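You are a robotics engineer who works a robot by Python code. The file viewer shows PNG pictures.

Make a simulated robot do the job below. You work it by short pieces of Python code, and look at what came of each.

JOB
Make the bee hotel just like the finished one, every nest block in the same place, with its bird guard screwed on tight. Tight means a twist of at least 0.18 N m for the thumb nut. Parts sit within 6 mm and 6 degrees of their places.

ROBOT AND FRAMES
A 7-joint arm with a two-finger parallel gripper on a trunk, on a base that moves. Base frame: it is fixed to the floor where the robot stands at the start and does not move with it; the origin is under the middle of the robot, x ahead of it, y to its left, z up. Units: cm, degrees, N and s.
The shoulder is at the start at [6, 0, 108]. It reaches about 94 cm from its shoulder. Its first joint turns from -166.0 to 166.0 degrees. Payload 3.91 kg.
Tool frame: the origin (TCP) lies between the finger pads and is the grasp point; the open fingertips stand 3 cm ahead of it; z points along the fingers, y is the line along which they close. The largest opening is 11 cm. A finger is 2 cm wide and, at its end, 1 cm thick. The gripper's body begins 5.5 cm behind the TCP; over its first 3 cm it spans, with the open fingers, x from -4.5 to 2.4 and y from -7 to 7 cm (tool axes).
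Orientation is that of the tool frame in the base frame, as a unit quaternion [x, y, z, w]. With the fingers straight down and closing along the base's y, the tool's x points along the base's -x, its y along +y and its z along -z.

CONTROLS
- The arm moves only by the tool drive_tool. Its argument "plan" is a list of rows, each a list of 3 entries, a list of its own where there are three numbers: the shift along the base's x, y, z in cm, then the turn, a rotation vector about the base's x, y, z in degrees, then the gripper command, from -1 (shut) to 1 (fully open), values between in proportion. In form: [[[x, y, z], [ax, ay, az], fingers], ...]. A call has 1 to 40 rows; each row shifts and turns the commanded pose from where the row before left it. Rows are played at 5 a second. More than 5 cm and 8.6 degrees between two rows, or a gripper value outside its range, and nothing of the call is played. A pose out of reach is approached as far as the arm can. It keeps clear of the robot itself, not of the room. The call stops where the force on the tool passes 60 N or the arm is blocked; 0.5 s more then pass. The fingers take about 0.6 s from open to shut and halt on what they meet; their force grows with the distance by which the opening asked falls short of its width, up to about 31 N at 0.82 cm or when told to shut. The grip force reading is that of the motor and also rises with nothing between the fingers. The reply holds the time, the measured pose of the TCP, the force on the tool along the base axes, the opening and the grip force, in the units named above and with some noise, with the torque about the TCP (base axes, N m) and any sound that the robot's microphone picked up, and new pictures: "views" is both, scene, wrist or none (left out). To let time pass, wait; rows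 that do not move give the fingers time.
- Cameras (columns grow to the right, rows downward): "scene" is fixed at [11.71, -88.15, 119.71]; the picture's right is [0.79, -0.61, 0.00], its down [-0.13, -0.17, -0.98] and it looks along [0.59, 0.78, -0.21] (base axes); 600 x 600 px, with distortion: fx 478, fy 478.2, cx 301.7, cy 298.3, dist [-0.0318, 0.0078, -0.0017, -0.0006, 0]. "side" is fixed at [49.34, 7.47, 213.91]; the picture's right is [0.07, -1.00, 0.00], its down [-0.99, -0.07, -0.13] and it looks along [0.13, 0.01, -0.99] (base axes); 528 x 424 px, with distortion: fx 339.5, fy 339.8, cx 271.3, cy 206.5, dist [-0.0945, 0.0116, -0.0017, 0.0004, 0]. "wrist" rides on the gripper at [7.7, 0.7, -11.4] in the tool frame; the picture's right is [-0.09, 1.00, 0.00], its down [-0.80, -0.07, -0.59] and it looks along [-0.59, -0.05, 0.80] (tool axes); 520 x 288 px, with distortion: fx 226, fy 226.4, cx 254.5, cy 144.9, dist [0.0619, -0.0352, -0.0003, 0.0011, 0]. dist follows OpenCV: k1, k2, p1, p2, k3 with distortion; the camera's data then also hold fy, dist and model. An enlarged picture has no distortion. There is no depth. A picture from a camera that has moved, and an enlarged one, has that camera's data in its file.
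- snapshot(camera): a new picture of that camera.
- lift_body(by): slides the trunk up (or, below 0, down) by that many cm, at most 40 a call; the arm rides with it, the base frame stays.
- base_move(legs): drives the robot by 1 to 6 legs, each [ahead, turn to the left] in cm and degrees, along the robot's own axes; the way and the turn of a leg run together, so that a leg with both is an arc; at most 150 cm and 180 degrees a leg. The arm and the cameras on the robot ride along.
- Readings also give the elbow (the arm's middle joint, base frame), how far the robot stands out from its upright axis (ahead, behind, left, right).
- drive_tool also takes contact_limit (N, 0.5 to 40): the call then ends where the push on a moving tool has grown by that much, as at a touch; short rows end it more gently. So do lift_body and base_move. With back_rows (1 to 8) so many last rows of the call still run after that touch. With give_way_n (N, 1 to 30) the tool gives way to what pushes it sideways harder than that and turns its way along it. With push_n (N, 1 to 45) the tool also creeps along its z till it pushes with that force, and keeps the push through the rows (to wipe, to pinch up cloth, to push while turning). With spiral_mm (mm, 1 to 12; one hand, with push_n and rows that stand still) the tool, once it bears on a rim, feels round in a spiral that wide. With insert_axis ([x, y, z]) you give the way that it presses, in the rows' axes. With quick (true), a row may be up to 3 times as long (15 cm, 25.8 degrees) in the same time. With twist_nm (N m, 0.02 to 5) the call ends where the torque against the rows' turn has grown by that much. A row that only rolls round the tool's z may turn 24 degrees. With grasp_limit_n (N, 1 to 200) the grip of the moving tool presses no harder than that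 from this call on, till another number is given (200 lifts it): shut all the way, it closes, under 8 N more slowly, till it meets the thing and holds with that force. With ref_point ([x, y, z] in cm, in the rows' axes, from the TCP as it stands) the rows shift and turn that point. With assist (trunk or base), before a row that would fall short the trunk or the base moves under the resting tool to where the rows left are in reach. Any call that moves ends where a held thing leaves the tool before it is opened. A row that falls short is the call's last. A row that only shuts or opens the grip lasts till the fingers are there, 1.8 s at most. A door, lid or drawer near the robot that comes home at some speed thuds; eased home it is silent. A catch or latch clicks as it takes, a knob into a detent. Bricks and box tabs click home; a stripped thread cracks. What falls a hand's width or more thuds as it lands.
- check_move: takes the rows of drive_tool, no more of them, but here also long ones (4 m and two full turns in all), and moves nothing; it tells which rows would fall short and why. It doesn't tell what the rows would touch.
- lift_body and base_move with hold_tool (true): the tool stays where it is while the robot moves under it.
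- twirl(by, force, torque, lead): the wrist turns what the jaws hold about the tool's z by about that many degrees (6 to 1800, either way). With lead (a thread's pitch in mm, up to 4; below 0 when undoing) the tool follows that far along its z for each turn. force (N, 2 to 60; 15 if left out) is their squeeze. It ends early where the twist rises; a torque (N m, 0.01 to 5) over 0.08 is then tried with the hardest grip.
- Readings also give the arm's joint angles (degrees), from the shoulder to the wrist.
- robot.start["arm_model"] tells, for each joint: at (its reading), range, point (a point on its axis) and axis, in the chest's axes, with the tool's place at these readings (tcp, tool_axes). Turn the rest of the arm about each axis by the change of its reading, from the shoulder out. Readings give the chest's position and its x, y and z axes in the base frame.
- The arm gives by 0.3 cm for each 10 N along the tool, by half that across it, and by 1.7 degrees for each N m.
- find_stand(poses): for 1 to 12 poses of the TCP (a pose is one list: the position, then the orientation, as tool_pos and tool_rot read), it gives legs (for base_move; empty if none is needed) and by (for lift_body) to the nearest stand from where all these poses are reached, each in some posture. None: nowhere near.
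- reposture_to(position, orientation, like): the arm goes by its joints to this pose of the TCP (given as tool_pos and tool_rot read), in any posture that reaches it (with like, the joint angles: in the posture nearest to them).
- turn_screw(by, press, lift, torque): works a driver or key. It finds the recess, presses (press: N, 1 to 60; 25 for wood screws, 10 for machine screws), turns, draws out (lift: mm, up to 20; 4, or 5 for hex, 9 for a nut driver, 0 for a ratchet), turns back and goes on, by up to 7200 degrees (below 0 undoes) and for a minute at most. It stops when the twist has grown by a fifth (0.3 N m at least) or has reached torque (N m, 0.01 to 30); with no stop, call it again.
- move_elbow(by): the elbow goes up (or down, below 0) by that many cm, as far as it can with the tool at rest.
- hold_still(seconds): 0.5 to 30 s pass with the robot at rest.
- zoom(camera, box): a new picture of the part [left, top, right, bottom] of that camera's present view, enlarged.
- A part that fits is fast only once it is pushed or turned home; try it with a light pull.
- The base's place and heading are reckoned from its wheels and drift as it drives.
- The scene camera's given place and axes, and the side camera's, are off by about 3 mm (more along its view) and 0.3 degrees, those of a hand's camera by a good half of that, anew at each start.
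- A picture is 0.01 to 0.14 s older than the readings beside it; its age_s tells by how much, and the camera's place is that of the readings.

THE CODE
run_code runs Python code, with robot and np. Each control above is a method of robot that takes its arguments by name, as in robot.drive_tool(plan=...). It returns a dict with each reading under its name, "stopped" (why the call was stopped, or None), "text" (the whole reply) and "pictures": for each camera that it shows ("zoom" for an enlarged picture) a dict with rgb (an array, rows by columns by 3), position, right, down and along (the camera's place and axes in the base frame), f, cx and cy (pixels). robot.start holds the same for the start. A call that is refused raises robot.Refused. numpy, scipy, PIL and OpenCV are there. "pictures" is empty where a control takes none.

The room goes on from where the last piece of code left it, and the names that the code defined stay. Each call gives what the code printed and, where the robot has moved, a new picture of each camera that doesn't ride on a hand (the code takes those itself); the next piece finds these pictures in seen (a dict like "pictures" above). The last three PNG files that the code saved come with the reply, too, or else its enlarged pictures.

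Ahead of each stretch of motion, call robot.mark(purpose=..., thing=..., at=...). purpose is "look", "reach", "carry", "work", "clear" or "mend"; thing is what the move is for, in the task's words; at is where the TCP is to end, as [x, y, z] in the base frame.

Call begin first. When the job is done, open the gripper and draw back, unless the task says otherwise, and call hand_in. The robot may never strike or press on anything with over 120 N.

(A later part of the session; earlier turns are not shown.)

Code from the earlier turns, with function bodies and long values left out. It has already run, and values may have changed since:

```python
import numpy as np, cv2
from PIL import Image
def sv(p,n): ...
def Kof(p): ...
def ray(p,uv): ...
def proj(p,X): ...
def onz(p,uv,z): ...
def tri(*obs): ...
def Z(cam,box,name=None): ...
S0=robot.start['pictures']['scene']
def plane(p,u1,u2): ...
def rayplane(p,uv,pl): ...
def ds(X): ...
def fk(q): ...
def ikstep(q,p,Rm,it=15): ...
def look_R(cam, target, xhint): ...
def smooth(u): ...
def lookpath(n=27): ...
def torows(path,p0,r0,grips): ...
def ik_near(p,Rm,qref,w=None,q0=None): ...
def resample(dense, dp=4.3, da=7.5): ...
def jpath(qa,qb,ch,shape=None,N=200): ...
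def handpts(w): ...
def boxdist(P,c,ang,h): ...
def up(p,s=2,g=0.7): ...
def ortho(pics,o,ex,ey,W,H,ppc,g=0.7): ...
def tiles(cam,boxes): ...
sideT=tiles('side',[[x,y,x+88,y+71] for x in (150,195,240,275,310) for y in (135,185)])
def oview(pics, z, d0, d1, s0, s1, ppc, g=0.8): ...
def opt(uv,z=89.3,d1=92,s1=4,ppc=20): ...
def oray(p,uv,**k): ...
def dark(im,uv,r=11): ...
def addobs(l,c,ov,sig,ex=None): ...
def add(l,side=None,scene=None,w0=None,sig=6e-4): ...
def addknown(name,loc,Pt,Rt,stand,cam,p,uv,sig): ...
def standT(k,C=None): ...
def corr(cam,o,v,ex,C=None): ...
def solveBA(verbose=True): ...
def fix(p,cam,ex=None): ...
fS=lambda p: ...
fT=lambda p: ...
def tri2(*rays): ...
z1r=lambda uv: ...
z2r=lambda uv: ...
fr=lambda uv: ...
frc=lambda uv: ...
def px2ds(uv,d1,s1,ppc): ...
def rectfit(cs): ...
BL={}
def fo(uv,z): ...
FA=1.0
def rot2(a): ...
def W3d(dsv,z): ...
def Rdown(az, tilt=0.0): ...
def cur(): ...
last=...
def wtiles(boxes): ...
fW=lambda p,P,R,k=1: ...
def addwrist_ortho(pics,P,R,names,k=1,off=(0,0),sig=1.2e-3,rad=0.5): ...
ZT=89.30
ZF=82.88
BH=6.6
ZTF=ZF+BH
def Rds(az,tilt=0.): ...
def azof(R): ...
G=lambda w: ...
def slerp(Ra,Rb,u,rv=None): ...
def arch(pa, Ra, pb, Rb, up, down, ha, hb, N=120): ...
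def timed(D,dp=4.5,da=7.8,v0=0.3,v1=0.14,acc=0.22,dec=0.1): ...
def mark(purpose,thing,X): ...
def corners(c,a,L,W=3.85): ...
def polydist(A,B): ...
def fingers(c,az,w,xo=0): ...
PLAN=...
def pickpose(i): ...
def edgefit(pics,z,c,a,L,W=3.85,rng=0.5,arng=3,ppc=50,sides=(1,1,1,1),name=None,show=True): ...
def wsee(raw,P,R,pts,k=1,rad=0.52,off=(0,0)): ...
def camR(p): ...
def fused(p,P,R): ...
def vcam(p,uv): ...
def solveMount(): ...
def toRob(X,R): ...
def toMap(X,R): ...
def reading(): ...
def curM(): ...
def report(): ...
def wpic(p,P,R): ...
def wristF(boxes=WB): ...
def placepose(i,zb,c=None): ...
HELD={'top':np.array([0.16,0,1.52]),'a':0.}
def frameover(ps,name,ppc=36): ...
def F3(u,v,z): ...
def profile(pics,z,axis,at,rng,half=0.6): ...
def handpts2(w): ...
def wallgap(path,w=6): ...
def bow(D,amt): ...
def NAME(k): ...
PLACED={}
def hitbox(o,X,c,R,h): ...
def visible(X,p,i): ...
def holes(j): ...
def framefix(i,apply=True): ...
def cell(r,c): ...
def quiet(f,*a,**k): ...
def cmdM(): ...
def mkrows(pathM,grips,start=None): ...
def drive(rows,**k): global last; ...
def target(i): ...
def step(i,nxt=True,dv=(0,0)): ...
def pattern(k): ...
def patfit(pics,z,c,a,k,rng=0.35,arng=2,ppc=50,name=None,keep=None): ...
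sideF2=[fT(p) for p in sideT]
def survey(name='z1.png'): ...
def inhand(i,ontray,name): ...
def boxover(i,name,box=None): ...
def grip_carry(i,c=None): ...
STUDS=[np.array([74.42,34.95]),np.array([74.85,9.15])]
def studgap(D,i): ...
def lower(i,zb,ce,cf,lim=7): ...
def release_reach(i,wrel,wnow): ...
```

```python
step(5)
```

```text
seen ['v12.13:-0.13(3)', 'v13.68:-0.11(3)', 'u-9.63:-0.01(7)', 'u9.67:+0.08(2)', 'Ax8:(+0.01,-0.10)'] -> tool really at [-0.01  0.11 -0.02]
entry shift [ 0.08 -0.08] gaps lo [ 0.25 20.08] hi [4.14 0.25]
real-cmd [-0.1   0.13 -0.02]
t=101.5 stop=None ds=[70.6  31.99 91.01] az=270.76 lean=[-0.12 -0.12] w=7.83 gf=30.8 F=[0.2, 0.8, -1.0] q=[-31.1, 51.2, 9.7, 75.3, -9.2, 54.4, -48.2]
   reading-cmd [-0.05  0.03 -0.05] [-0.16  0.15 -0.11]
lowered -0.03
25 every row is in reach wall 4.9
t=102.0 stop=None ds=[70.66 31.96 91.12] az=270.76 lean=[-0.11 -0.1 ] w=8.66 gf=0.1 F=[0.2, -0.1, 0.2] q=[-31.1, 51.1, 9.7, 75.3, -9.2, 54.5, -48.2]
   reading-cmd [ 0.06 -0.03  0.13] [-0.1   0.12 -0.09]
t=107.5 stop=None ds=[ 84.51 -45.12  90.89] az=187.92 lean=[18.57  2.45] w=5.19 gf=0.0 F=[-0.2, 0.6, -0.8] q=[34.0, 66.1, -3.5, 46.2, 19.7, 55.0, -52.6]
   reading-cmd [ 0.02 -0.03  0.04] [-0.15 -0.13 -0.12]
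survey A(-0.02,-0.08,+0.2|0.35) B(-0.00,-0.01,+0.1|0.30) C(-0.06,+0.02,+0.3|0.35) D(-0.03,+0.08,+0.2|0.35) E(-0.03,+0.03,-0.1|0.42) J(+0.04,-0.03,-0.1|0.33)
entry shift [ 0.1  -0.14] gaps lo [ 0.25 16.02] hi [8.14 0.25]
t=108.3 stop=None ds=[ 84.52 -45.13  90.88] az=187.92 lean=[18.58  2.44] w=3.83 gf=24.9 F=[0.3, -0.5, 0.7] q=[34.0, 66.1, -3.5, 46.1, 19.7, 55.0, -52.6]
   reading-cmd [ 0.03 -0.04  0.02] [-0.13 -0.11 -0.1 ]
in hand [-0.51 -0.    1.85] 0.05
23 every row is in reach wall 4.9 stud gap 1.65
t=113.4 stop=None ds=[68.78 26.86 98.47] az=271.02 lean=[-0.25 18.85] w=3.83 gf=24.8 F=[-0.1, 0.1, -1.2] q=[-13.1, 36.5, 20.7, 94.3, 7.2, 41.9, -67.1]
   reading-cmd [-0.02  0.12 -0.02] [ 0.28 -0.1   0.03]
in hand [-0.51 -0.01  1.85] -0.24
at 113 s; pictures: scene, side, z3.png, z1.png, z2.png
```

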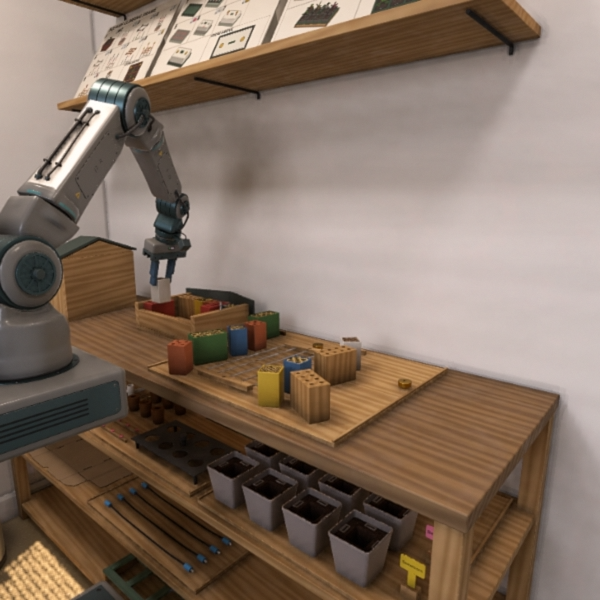

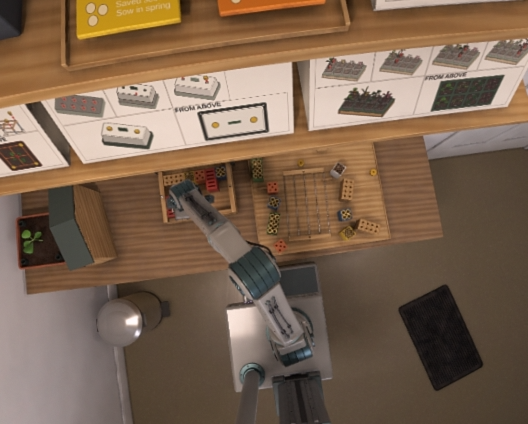

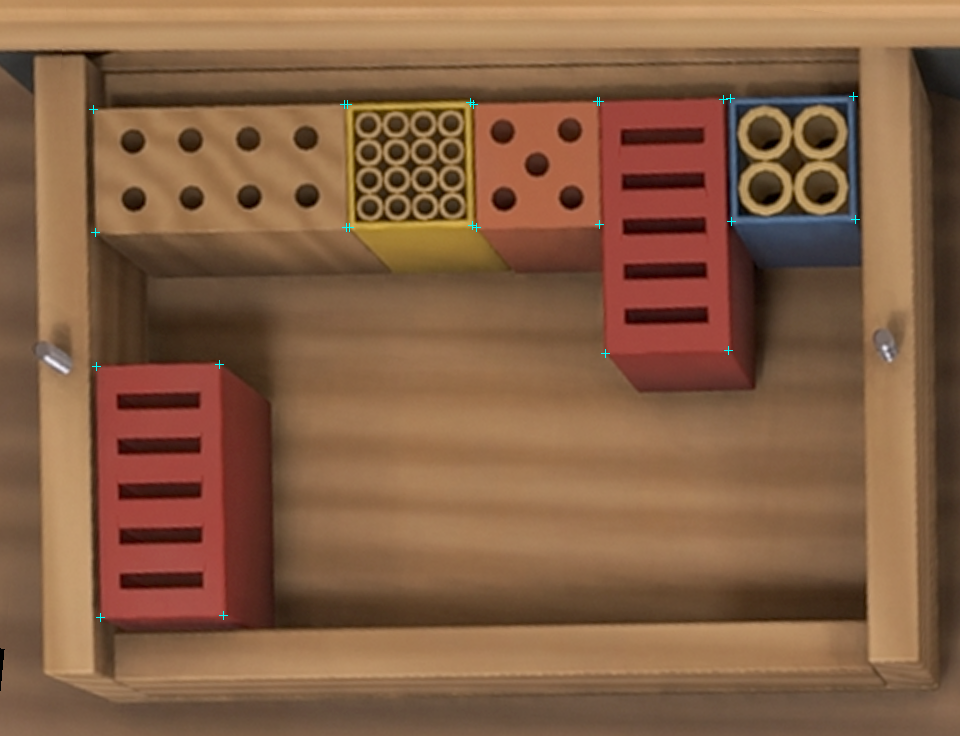

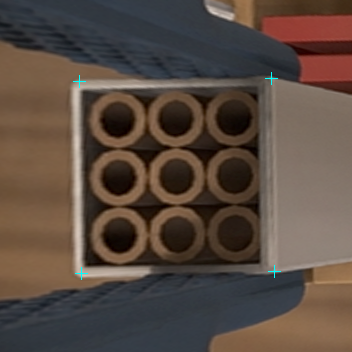

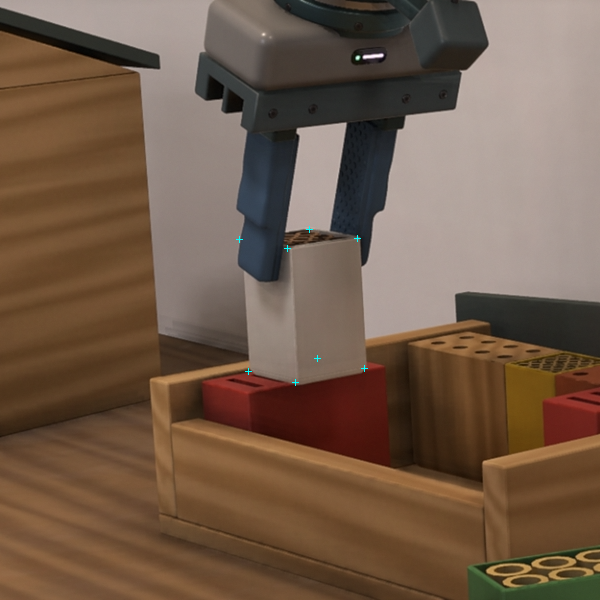

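```python
step(6,dv=(0,0.03))
```

```text
seen ['v12.13:-0.05(3)', 'v13.68:-0.02(5)', 'u-9.63:-0.04(7)', 'Ax8:(-0.06,+0.02)'] -> tool really at [ 0.05 -0.01  0.02]
entry shift [ 0.1  -0.14] gaps lo [ 0.25 16.02] hi [8.14 0.25]
real-cmd [0.04 0.05 0.01]
t=117.2 stop=None ds=[68.7  26.97 91.12] az=271.02 lean=[-0.21 18.84] w=3.83 gf=24.6 F=[-0.2, -0.1, 0.2] q=[-13.6, 43.4, 20.4, 96.3, 6.1, 33.4, -68.4]
   reading-cmd [0.01 0.03 0.04] [ 0.27 -0.15  0.02]
lowered 0.03
19 every row is in reach wall 14.6
t=117.8 stop=None ds=[68.75 26.99 91.17] az=270.92 lean=[-0.52 18.69] w=4.64 gf=0.1 F=[-1.1, 0.6, -0.3] q=[-13.9, 43.6, 20.1, 95.7, 5.9, 34.2, -68.0]
   reading-cmd [0.09 0.06 0.12] [0.   0.31 0.03]
t=122.0 stop=None ds=[72.63 -6.42 90.77] az=178.12 lean=[0.05 0.07] w=5.12 gf=0.1 F=[0.3, -0.2, -0.4] q=[-7.7, 38.7, -11.9, 101.6, 11.7, 40.8, -8.7]
   reading-cmd [-0.01 -0.09 -0.04] [ 0.09 -0.07  0.09]
survey A(-0.02,-0.08,+0.2|0.36) B(-0.00,-0.01,+0.1|0.31) C(-0.06,+0.02,+0.3|0.35) D(-0.03,+0.08,+0.2|0.35) E(-0.03,+0.03,-0.1|0.42) J(+0.04,-0.03,-0.1|0.33) N(+0.02,+0.03,+0.0|0.41)
entry shift [ 0.1  -0.07] gaps lo [ 0.25 12.09] hi [8.16 0.25]
t=122.6 stop=None ds=[72.63 -6.42 90.78] az=178.12 lean=[0.06 0.07] w=3.86 gf=23.5 F=[0.2, -1.2, 0.6] q=[-7.7, 38.7, -11.9, 101.6, 11.7, 40.7, -8.7]
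   reading-cmd [-0.02 -0.07 -0.02] [ 0.08 -0.07  0.08]
in hand [-0.03  0.01  1.48] -0.07
19 every row is in reach wall 14.6 stud gap 2.38
t=126.9 stop=None ds=[68.84 23.95 98.4 ] az=271.19 lean=[ 0.07 -0.  ] w=3.86 gf=30.9 F=[0.6, 0.0, -1.0] q=[-24.9, 36.8, 9.4, 89.2, -7.0, 54.4, -54.8]
   reading-cmd [-0.01  0.06  0.03] [-0.   -0.09  0.19]
in hand [-0.04  0.01  1.48] 0.0
at 127 s; pictures: scene, side, z3.png, z1.png, z2.png
```

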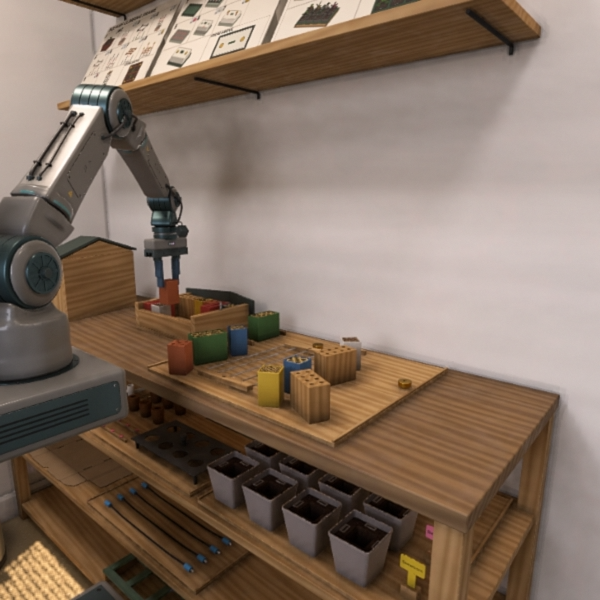

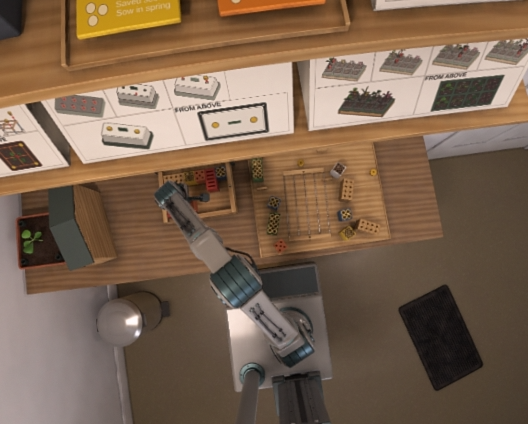

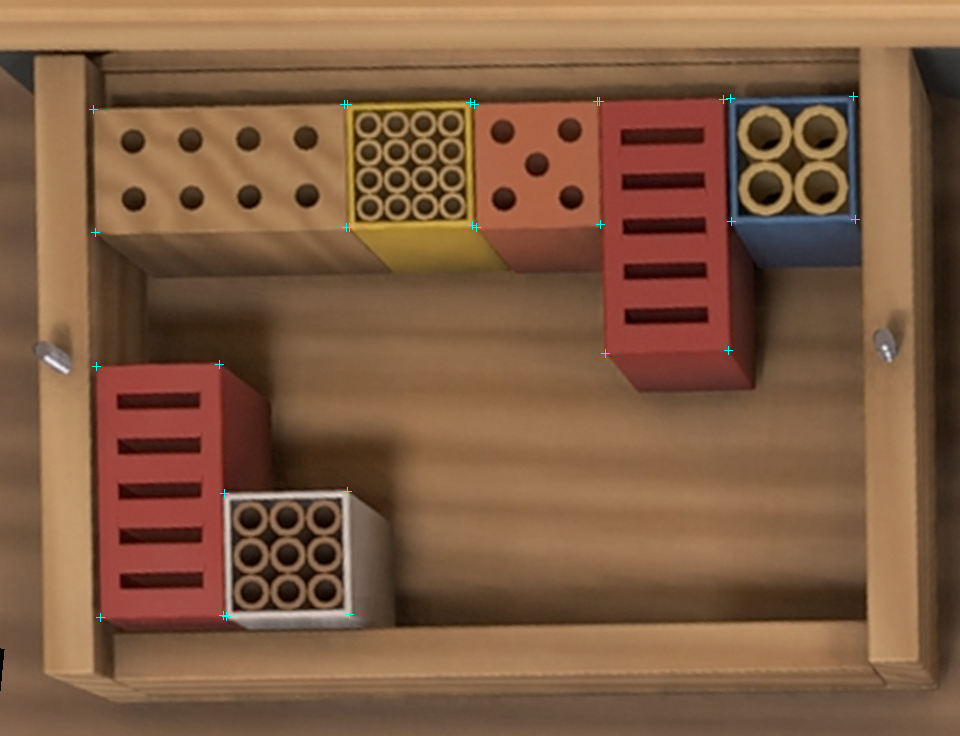

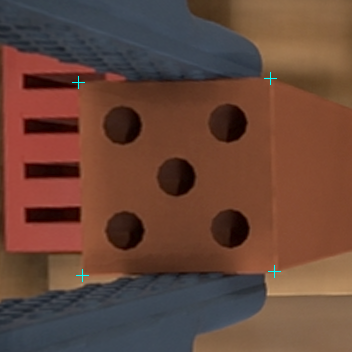

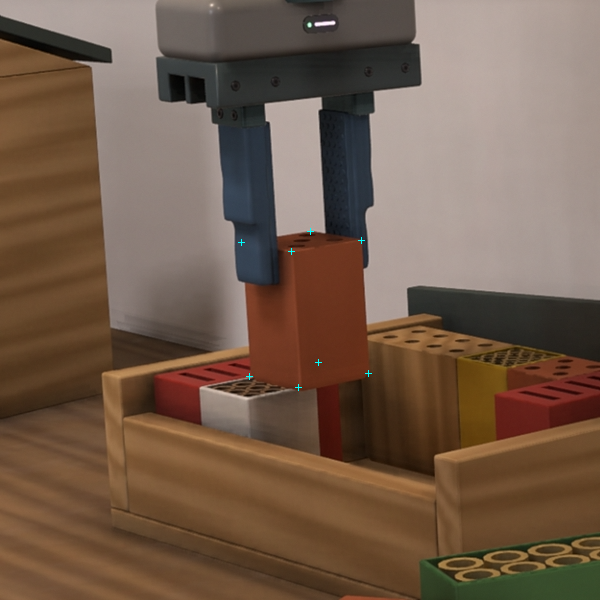

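```python
step(7,dv=(-0.02,0.02))
```

```text
seen ['u-9.63:-0.08(7)', 'u9.67:+0.01(2)', 'Ax8:(-0.03,-0.06)', 'Cx5:(-0.05,-0.05)'] -> tool really at [ 0.05  0.06 -0.02]
entry shift [ 0.1  -0.07] gaps lo [ 0.25 12.09] hi [8.16 0.25]
real-cmd [ 0.05  0.09 -0.01]
t=130.3 stop=None ds=[68.76 23.96 90.96] az=271.20 lean=[ 0.02 -0.01] w=3.86 gf=30.5 F=[0.1, 0.0, -1.6] q=[-25.4, 43.1, 8.7, 91.7, -8.4, 45.7, -53.7]
   reading-cmd [ 0.05 -0.05 -0.04] [-0.01 -0.02  0.2 ]
lowered -0.03
22 every row is in reach wall 17.2
t=130.9 stop=None ds=[68.75 23.97 90.95] az=271.21 lean=[ 0.02 -0.01] w=4.62 gf=0.0 F=[0.0, 0.1, -0.5] q=[-25.4, 43.1, 8.7, 91.7, -8.4, 45.7, -53.7]
   reading-cmd [ 0.03 -0.02 -0.04] [-0.01 -0.02  0.17]
t=135.8 stop=None ds=[66.84 -6.21 90.84] az=150.53 lean=[-0.01  0.19] w=5.08 gf=0.2 F=[-0.2, -0.2, -0.2] q=[-13.5, 33.3, -18.2, 114.0, 17.7, 35.4, 12.9]
   reading-cmd [-0.08 -0.14  0.06] [0.26 0.02 0.1 ]
survey A(-0.02,-0.08,+0.2|0.36) B(-0.00,-0.01,+0.1|0.31) C(-0.06,+0.02,+0.3|0.35) D(-0.03,+0.08,+0.2|0.35) E(-0.03,+0.03,-0.1|0.42) J(+0.04,-0.03,-0.1|0.33) N(+0.02,+0.04,+0.0|0.39) O(+0.07,-0.04,+0.1|0.42)
entry shift [ 0.1  -0.14] gaps lo [0.25 8.02] hi [8.09 0.25]
t=136.6 stop=None ds=[66.86 -6.21 90.84] az=150.54 lean=[0.01 0.25] w=3.84 gf=24.4 F=[-0.8, 0.0, 0.2] q=[-13.5, 33.3, -18.2, 113.9, 17.7, 35.4, 12.9]
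   reading-cmd [-0.03 -0.11  0.05] [ 0.28 -0.01  0.08]
in hand [-0.13 -0.    1.54] -0.22
22 every row is in reach wall 17.0 stud gap 4.27
t=141.4 stop=None ds=[68.88 19.72 98.43] az=271.26 lean=[ 0.02 -0.01] w=3.84 gf=25.0 F=[-1.1, 0.3, -0.4] q=[-22.2, 34.0, 7.5, 94.2, -5.4, 52.1, -59.6]
   reading-cmd [-0.06 -0.02 -0.02] [-0.01 -0.02  0.14]
in hand [-0.15  0.02  1.54] -0.18
at 141 s; pictures: scene, side, z3.png, z1.png, z2.png
```

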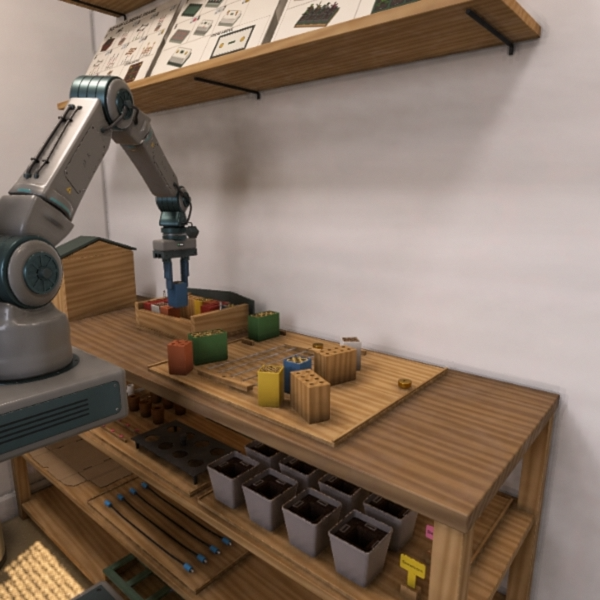

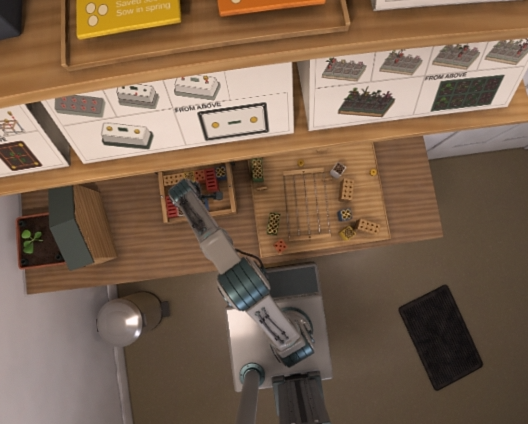

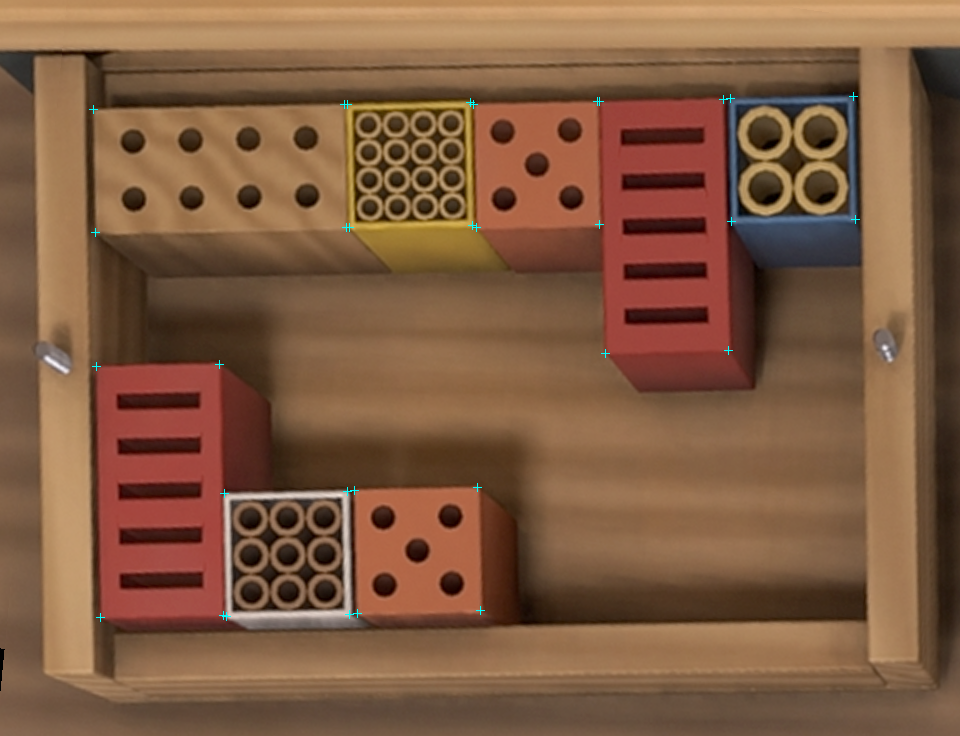

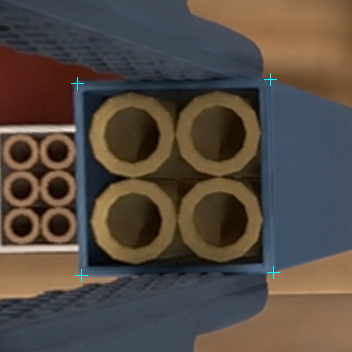

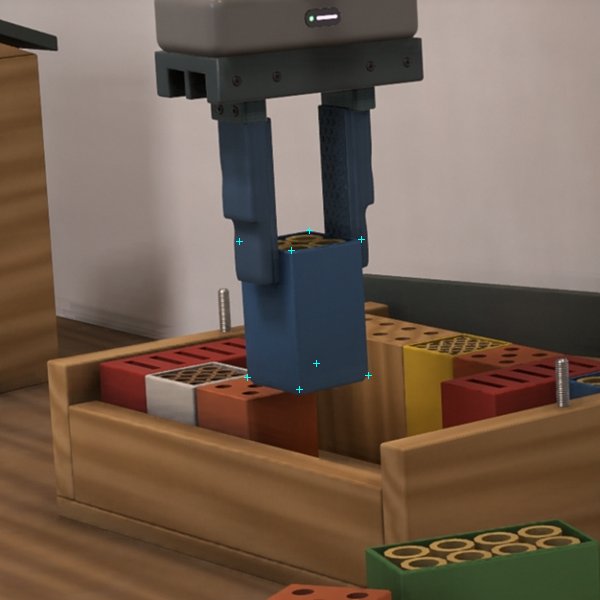

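```python
step(8,dv=(-0.05,0.05))
```

```text
seen ['u-9.63:-0.06(6)', 'u9.67:+0.05(1)', 'Ax2:(+0.03,-0.05)', 'Cx5:(+0.01,-0.06)'] -> tool really at [ 0.02  0.08 -0.05]
entry shift [ 0.1  -0.14] gaps lo [0.25 8.02] hi [8.09 0.25]
real-cmd [-0.01  0.07 -0.06]
t=145.0 stop=None ds=[68.72 19.92 91.11] az=271.26 lean=[ 0.15 -0.01] w=3.84 gf=25.1 F=[1.4, -0.3, 0.1] q=[-22.8, 40.5, 7.0, 96.6, -6.7, 43.1, -58.3]
   reading-cmd [-0.08  0.01  0.09] [-0.01 -0.2   0.15]
lowered 0.06
21 every row is in reach wall 17.3
t=145.5 stop=None ds=[68.71 19.93 91.1 ] az=271.27 lean=[ 0.16 -0.01] w=4.59 gf=0.0 F=[0.1, 0.9, -0.1] q=[-22.8, 40.5, 7.0, 96.6, -6.7, 43.1, -58.3]
   reading-cmd [-0.07  0.03  0.05] [-0.01 -0.17  0.12]
t=150.2 stop=None ds=[ 52.98 -39.76  90.79] az=245.00 lean=[ 0.16 -0.01] w=5.11 gf=0.1 F=[0.3, -0.1, 0.0] q=[41.1, 33.2, -7.2, 111.9, 7.1, 35.2, -118.1]
   reading-cmd [-0.01  0.07 -0.01] [-0.01 -0.21 -0.16]
survey A(-0.02,-0.08,+0.2|0.36) B(-0.00,-0.01,+0.1|0.30) C(-0.06,+0.02,+0.3|0.35) D(-0.03,+0.08,+0.2|0.35) E(-0.03,+0.03,-0.1|0.42) J(+0.04,-0.03,-0.1|0.33) N(+0.02,+0.04,+0.0|0.39) O(+0.06,+0.08,+0.1|0.41) P(-0.03,+0.13,-0.0|0.47)
entry shift [0.1  0.06] gaps lo [0.25 0.22] hi [4.1  0.22]
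t=151.0 stop=None ds=[ 52.99 -39.77  90.78] az=244.99 lean=[ 0.16 -0.01] w=3.89 gf=30.6 F=[-0.4, 1.1, 0.0] q=[41.1, 33.2, -7.2, 111.8, 7.1, 35.2, -118.1]
   reading-cmd [ 0.01  0.04 -0.02] [-0.01 -0.17 -0.14]
in hand [0.   0.02 1.48] -0.01
20 every row is in reach wall 17.0 stud gap 3.72
t=155.4 stop=None ds=[69.05 14.04 98.37] az=270.92 lean=[-0.09  0.06] w=3.86 gf=30.5 F=[0.5, 0.4, -0.8] q=[-14.3, 31.5, 10.1, 99.1, -6.6, 50.0, -63.9]
   reading-cmd [ 0.05 -0.05 -0.02] [ 0.09  0.12 -0.11]
in hand [0.   0.02 1.48] 0.06
at 155 s; pictures: scene, side, z3.png, z1.png, z2.png
```

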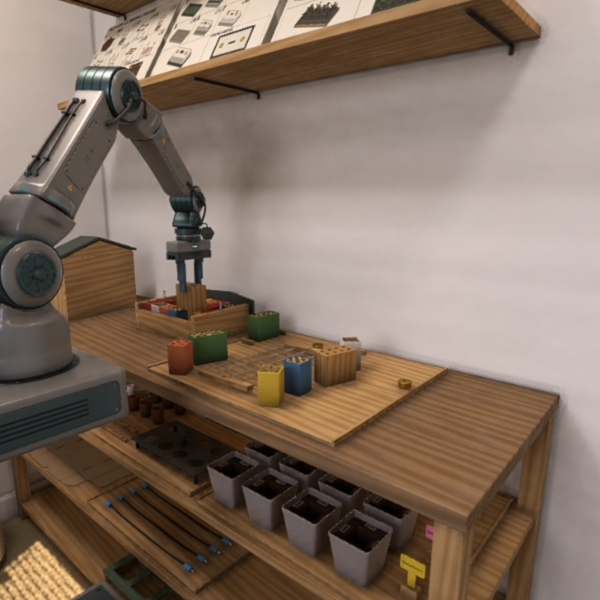

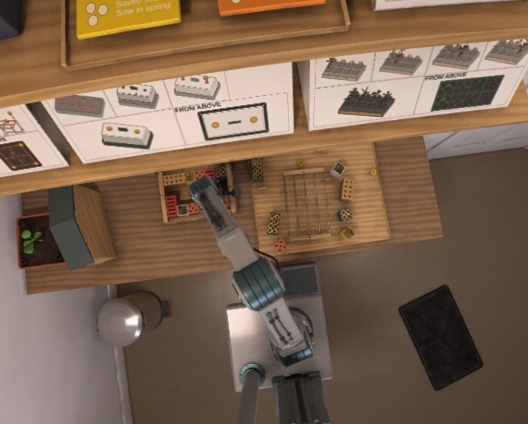

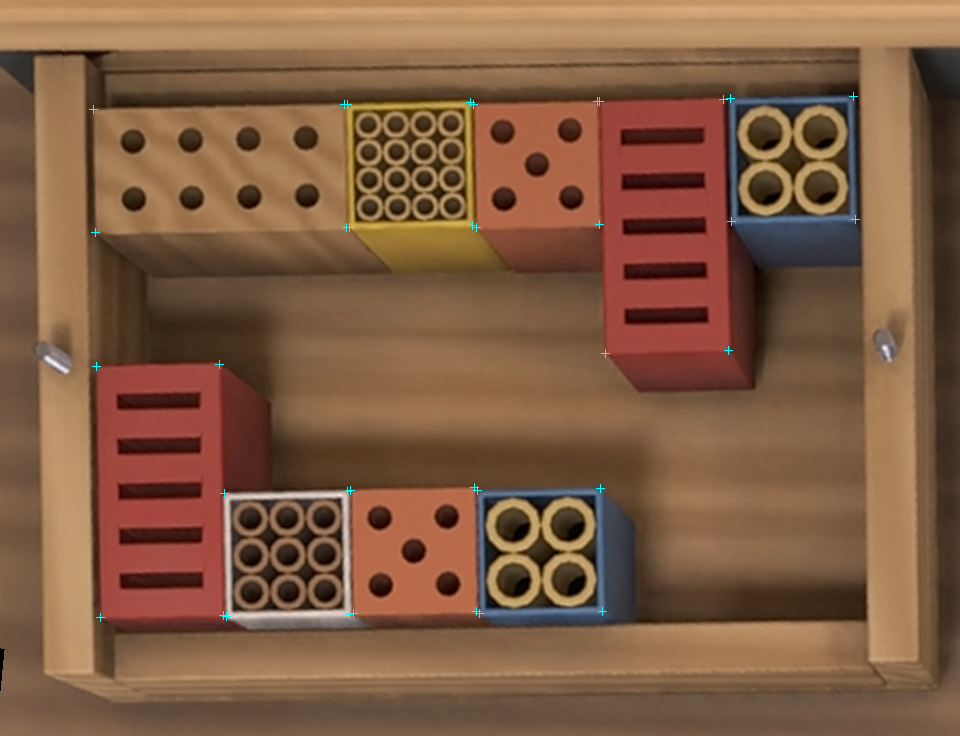

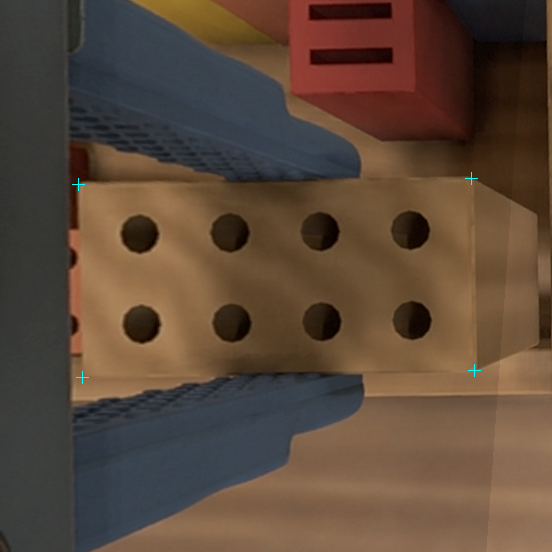

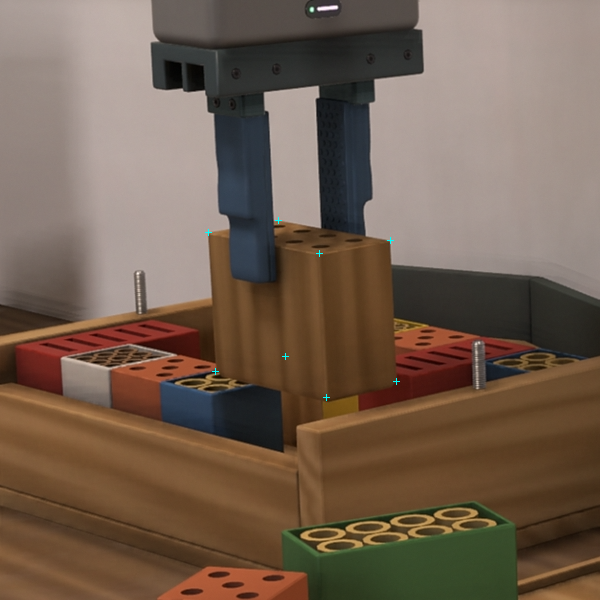

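```python
PLAN[10]=('L','G1',253,(3,4.5),180,7.8,1.5,0,0)
step(9,dv=(-0.05,-0.03))
```

```text
seen ['v-12.05:-0.06(5)', 'v-13.61:-0.06(3)', 'u-9.63:-0.07(4)', 'u9.67:+0.05(2)', 'Cx5:(+0.01,-0.04)'] -> tool really at [ 0.03  0.07 -0.06]
entry shift [0.1  0.06] gaps lo [0.25 0.22] hi [4.1  0.22]
real-cmd [ 0.05  0.04 -0.07]
t=158.8 stop=None ds=[68.79 14.03 91.01] az=270.94 lean=[-0.05  0.1 ] w=3.86 gf=31.1 F=[-0.8, -0.2, -1.4] q=[-15.0, 38.1, 9.1, 101.8, -8.3, 40.7, -62.4]
   reading-cmd [-0.12 -0.01  0.02] [ 0.13  0.06 -0.09]
lowered 0.02
12 every row is in reach wall 17.1
t=159.4 stop=None ds=[68.79 14.04 91.01] az=270.94 lean=[-0.05  0.1 ] w=4.62 gf=0.2 F=[-0.2, 0.1, -0.5] q=[-15.1, 38.2, 9.1, 101.8, -8.3, 40.7, -62.4]
   reading-cmd [-0.09  0.    0.02] [ 0.11  0.05 -0.07]
t=162.3 stop=None ds=[59.05 -4.96 90.76] az=252.82 lean=[0.22 0.15] w=9.06 gf=0.1 F=[0.6, 0.7, -0.4] q=[2.0, 24.7, 2.9, 129.0, -2.2, 26.1, -70.4]
   reading-cmd [-0.1  -0.15 -0.06] [ 0.2  -0.3  -0.09]
survey A(-0.02,-0.08,+0.2|0.36) B(-0.00,-0.01,+0.1|0.30) C(-0.06,+0.02,+0.3|0.35) D(-0.03,+0.08,+0.2|0.34) E(-0.03,+0.04,-0.1|0.42) J(+0.04,-0.03,-0.1|0.33) N(+0.02,+0.04,+0.0|0.39) O(+0.06,+0.08,+0.1|0.41) P(-0.03,+0.13,-0.0|0.47) Q(-0.08,+0.03,-0.2|0.41)
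entry shift [-0.03  0.  ] gaps lo [0.19 4.16] hi [0.19 8.11]
t=162.8 stop=None ds=[59.05 -4.97 90.75] az=252.81 lean=[0.23 0.16] w=7.83 gf=23.8 F=[1.0, -0.1, -0.5] q=[2.0, 24.7, 2.9, 129.0, -2.2, 26.1, -70.4]
   reading-cmd [-0.08 -0.13 -0.05] [ 0.17 -0.25 -0.08]
in hand [-0.1   0.01  1.46] -0.03
16 every row is in reach wall 14.4 stud gap 2.45
t=166.5 stop=None ds=[72.79 18.12 98.33] az=181.09 lean=[ 0.05 -0.05] w=7.82 gf=30.3 F=[0.3, 0.3, 0.2] q=[-28.9, 37.9, -6.7, 87.3, 4.9, 55.0, 19.6]
   reading-cmd [ 0.04  0.07 -0.04] [-0.07 -0.07  0.09]
in hand [-0.1   0.    1.46] -0.11
at 166 s; pictures: scene, side, z3.png, z1.png, z2.png
```

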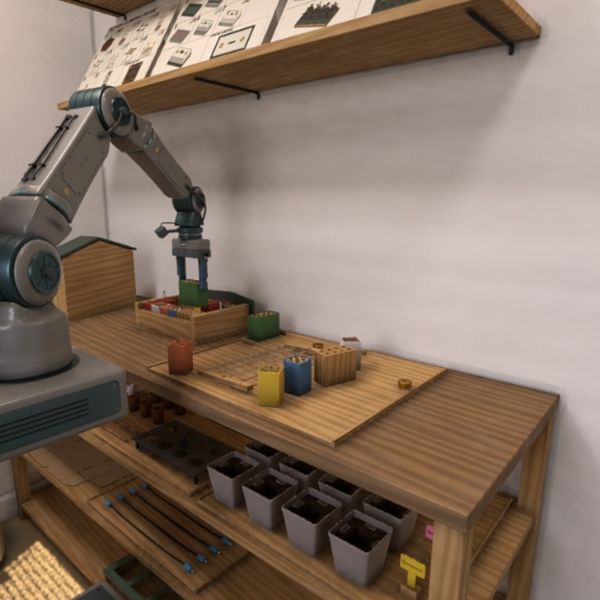

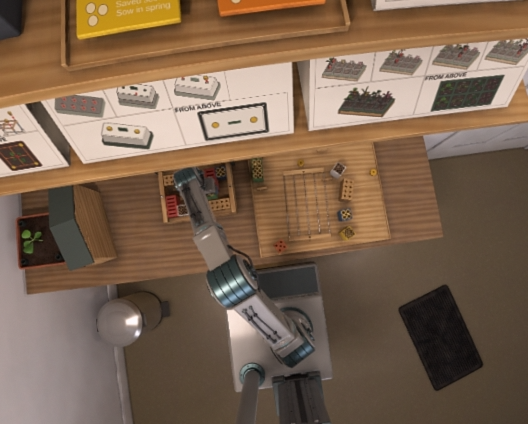

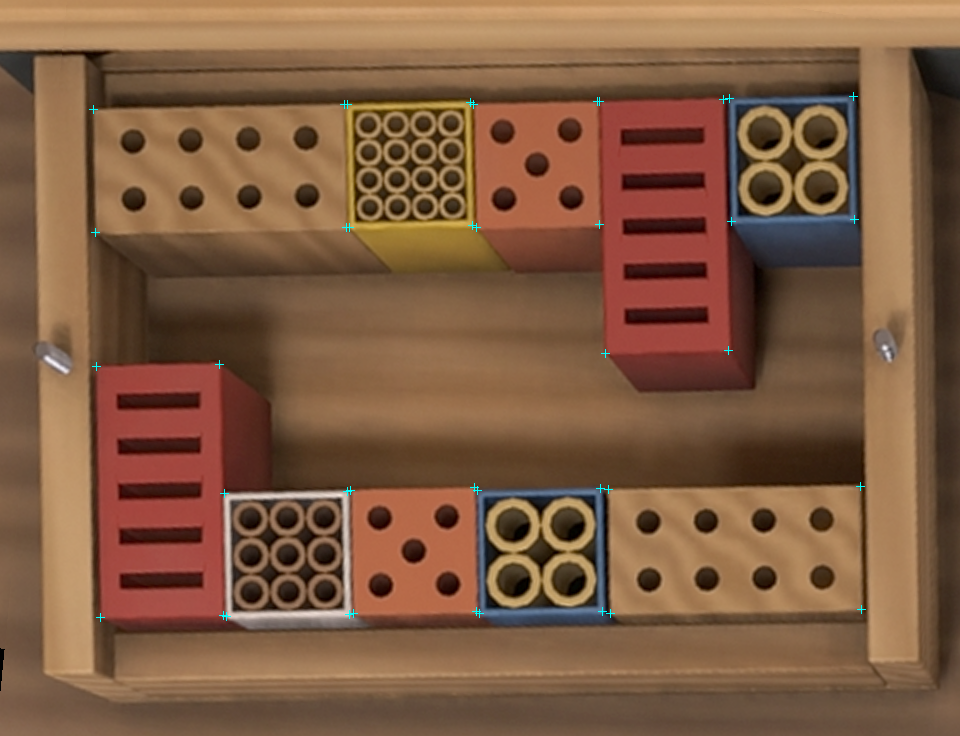

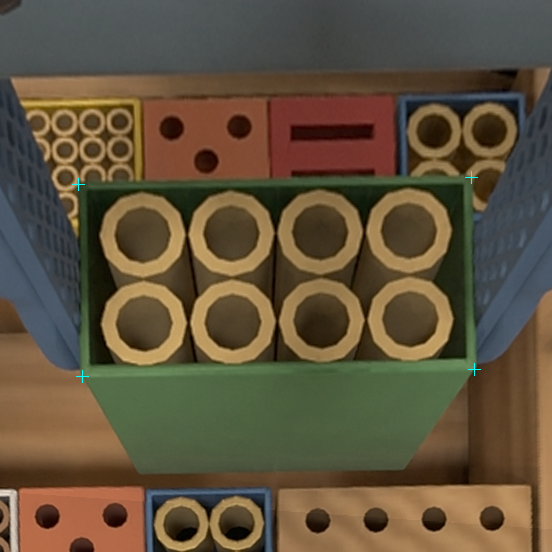

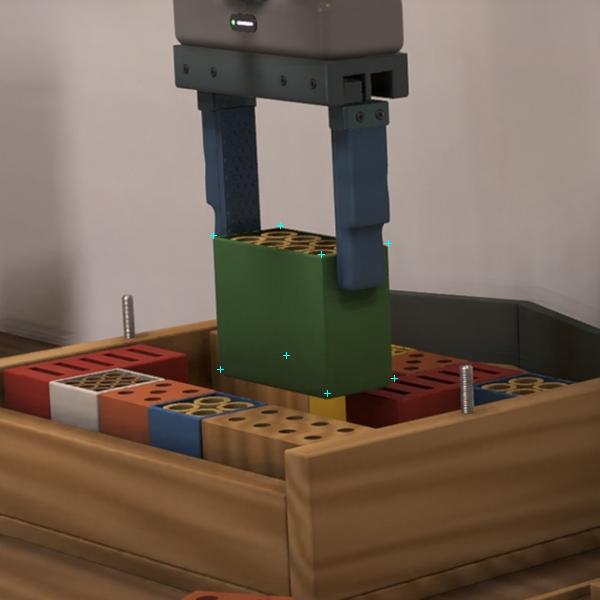

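```python
step(10,dv=(0,0.02))
```

```text
seen ['v12.13:-0.12(4)', 'v13.68:-0.09(5)', 'v-12.05:-0.13(4)', 'v-13.61:-0.15(7)', 'Ax1:(+0.06,-0.08)', 'Cx1:(+0.05,-0.14)', 'Ox4:(+0.01,-0.11)', 'Qx8:(+0.02,-0.13)'] -> tool really at [-0.01  0.12 -0.04]
entry shift [-0.03  0.  ] gaps lo [0.19 4.16] hi [0.19 8.11]
real-cmd [ 0.01  0.16 -0.07]
t=169.8 stop=None ds=[72.8  18.09 91.  ] az=181.11 lean=[ 0.08 -0.04] w=7.82 gf=30.6 F=[-0.4, 1.1, -0.6] q=[-28.4, 44.0, -5.9, 89.6, 5.6, 46.6, 19.0]
   reading-cmd [ 0.04 -0.    0.05] [-0.05 -0.1   0.11]
lowered 0.03
19 every row is in reach wall 14.4
t=170.4 stop=None ds=[72.8  18.04 90.94] az=181.13 lean=[ 0.12 -0.05] w=8.61 gf=0.0 F=[0.1, -0.8, -0.9] q=[-28.3, 43.9, -5.9, 89.8, 5.6, 46.5, 19.0]
   reading-cmd [ 0.03 -0.09 -0.06] [-0.05 -0.14  0.12]
t=174.7 stop=None ds=[ 69.24 -34.7   90.83] az=164.14 lean=[0.04 0.05] w=5.13 gf=0.1 F=[0.7, -0.4, -0.4] q=[22.1, 44.3, -13.4, 90.4, 13.0, 46.8, -24.9]
   reading-cmd [-0.05 -0.13  0.05] [ 0.07 -0.06 -0.02]
survey A(-0.02,-0.08,+0.2|0.36) B(-0.00,-0.01,+0.1|0.31) C(-0.06,+0.02,+0.3|0.35) D(-0.03,+0.08,+0.2|0.34) E(-0.03,+0.04,-0.1|0.42) J(+0.04,-0.03,-0.1|0.33) N(+0.02,+0.04,+0.0|0.39) O(+0.06,+0.08,+0.1|0.41) P(-0.03,+0.13,-0.0|0.47) Q(-0.08,+0.03,-0.2|0.41) L(+0.03,+0.12,+0.1|0.42)
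entry shift [0.03 0.23] gaps lo [0.17 0.25] hi [0.17 3.88]
t=175.3 stop=None ds=[ 69.26 -34.72  90.82] az=164.14 lean=[0.03 0.06] w=3.86 gf=23.6 F=[0.1, 0.9, 0.1] q=[22.1, 44.3, -13.4, 90.3, 13.0, 46.8, -24.9]
   reading-cmd [-0.02 -0.12  0.01] [ 0.06 -0.03 -0.01]
in hand [ 1.25 -0.    1.52] -0.5
20 every row is in reach wall 11.1 stud gap 1.57
t=179.8 stop=None ds=[76.08 24.29 98.49] az=181.27 lean=[-0.04 -0.06] w=3.86 gf=31.0 F=[0.3, -0.1, -1.8] q=[-31.3, 46.1, -5.4, 71.3, 4.4, 62.9, 24.2]
   reading-cmd [-0.   -0.13  0.12] [-0.07  0.05 -0.11]
in hand [1.25 0.01 1.52] -0.42
at 180 s; pictures: scene, side, z3.png, z1.png, z2.png
```

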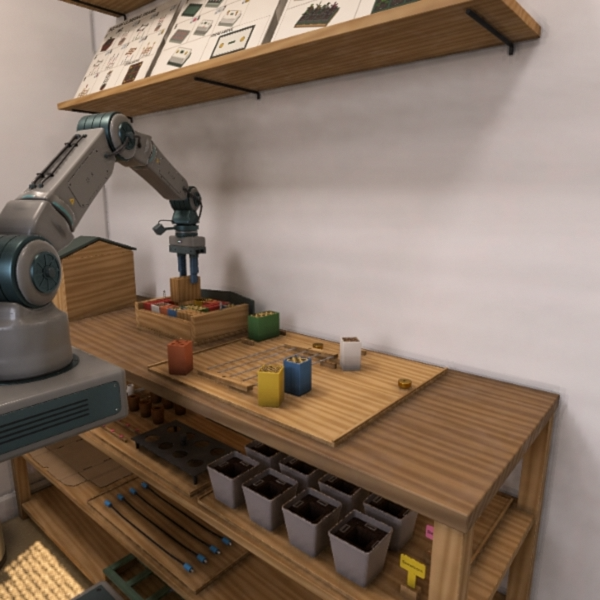

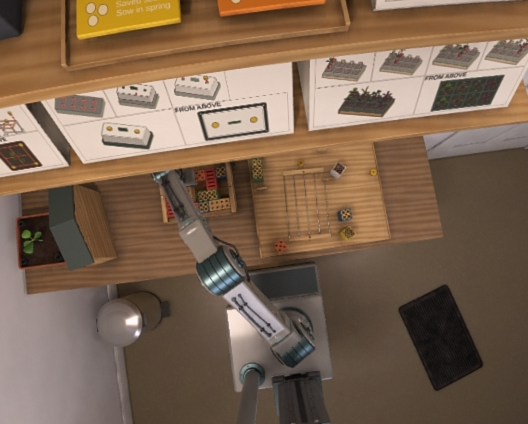

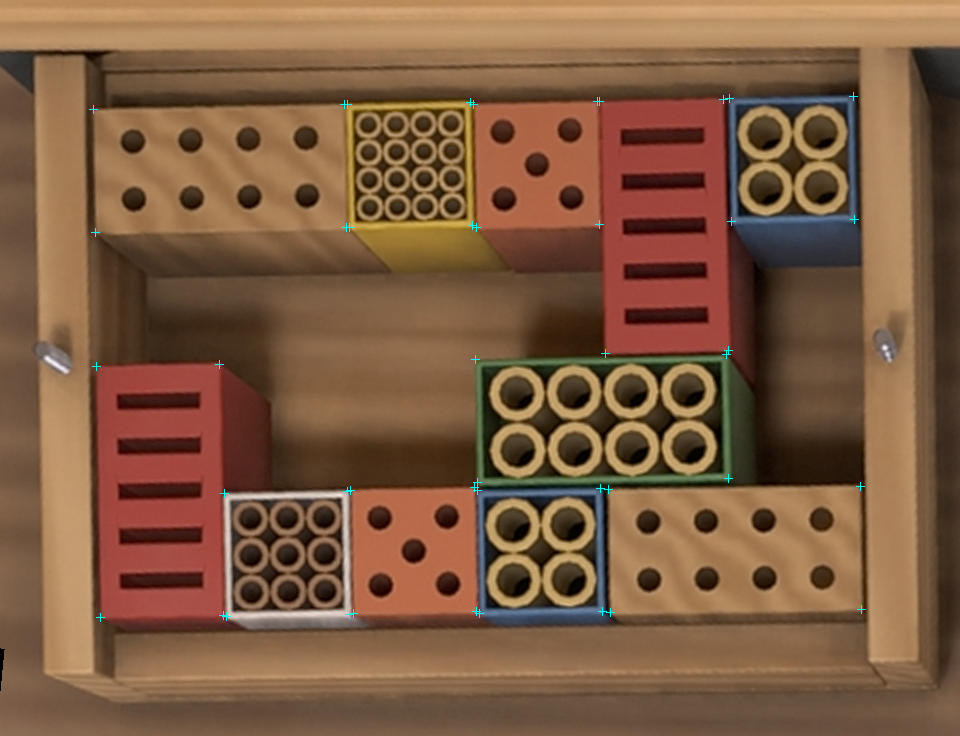

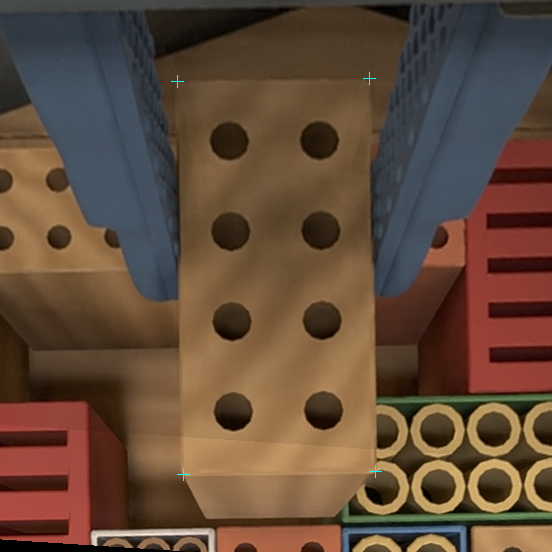

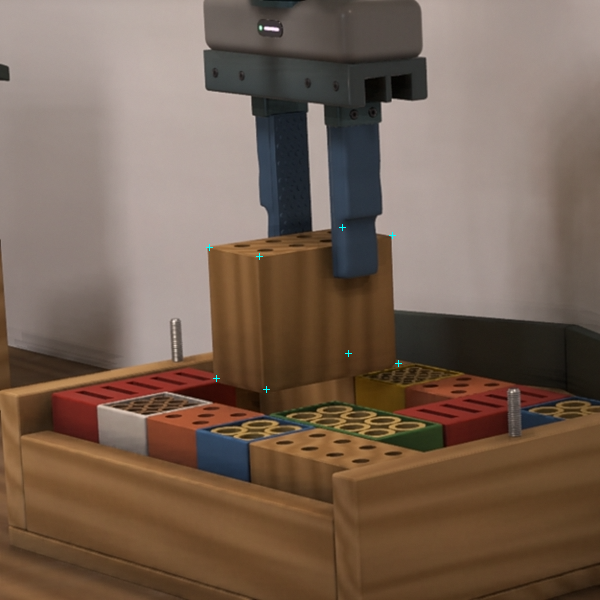

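```python
step(11,dv=(0,-0.01))
```

```text
seen ['v12.13:-0.16(6)', 'v13.68:-0.16(6)', 'v-12.05:-0.20(2)', 'v-13.61:-0.16(7)', 'Ax2:(+0.01,-0.14)'] -> tool really at [ 0.01  0.15 -0.03]
entry shift [0.03 0.23] gaps lo [0.17 0.25] hi [0.17 3.88]
real-cmd [0.01 0.09 0.04]
t=183.2 stop=None ds=[76.07 24.08 91.04] az=181.26 lean=[-0.09 -0.11] w=3.86 gf=30.8 F=[0.8, 0.1, -0.4] q=[-30.9, 51.3, -4.9, 74.4, 4.7, 54.6, 23.8]
   reading-cmd [-0.01 -0.08  0.02] [-0.15  0.12 -0.11]
lowered 0.01
13 every row is in reach wall 6.7
t=183.8 stop=None ds=[76.08 24.1  91.04] az=181.27 lean=[-0.09 -0.11] w=4.63 gf=0.1 F=[-0.3, 0.4, 0.2] q=[-30.9, 51.3, -4.9, 74.3, 4.7, 54.6, 23.8]
   reading-cmd [ 0.   -0.02  0.01] [-0.12  0.09 -0.08]
t=186.8 stop=None ds=[80.49 -1.69 91.36] az=178.09 lean=[0.05 0.21] w=5.16 gf=0.0 F=[0.7, -0.4, -1.1] q=[-7.1, 47.1, -5.7, 82.6, 5.8, 50.5, 1.4]
   reading-cmd [ 0.01 -0.06  0.02] [ 0.28 -0.07  0.08]
survey A(-0.02,-0.08,+0.3|0.37) B(-0.00,-0.01,+0.1|0.31) C(-0.06,+0.02,+0.3|0.36) D(-0.03,+0.08,+0.2|0.34) E(-0.03,+0.03,-0.1|0.42) J(+0.04,-0.03,-0.1|0.34) N(+0.02,+0.03,+0.0|0.40) O(+0.06,+0.08,+0.0|0.41) P(-0.03,+0.13,-0.1|0.47) Q(-0.08,+0.03,-0.2|0.40) L(+0.03,+0.03,-0.1|0.42) G(-0.03,+0.03,-0.2|0.43)
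entry shift [0.01 0.03] gaps lo [0.15 0.14] hi [0.15 0.14]
t=187.6 stop=None ds=[80.47 -1.7  91.36] az=178.09 lean=[0.06 0.21] w=3.83 gf=27.2 F=[-0.8, -0.5, 0.5] q=[-7.1, 47.0, -5.7, 82.6, 5.7, 50.5, 1.4]
   reading-cmd [-0.02 -0.07  0.01] [ 0.23 -0.07  0.07]
in hand [-0.12 -0.    2.06] -0.47
19 every row is in reach wall 6.7 stud gap 0.68
t=191.9 stop=None ds=[76.68 30.01 99.02] az=271.24 lean=[ 0.04 -0.09] w=3.83 gf=27.6 F=[-0.1, -0.9, -1.3] q=[-25.0, 52.6, 15.4, 59.2, -13.1, 69.8, -52.1]
   reading-cmd [-0.06 -0.08  0.09] [-0.12 -0.05 -0.12]
in hand [-0.12 -0.    2.06] -0.49
at 192 s; pictures: scene, side, z3.png, z1.png, z2.png
```

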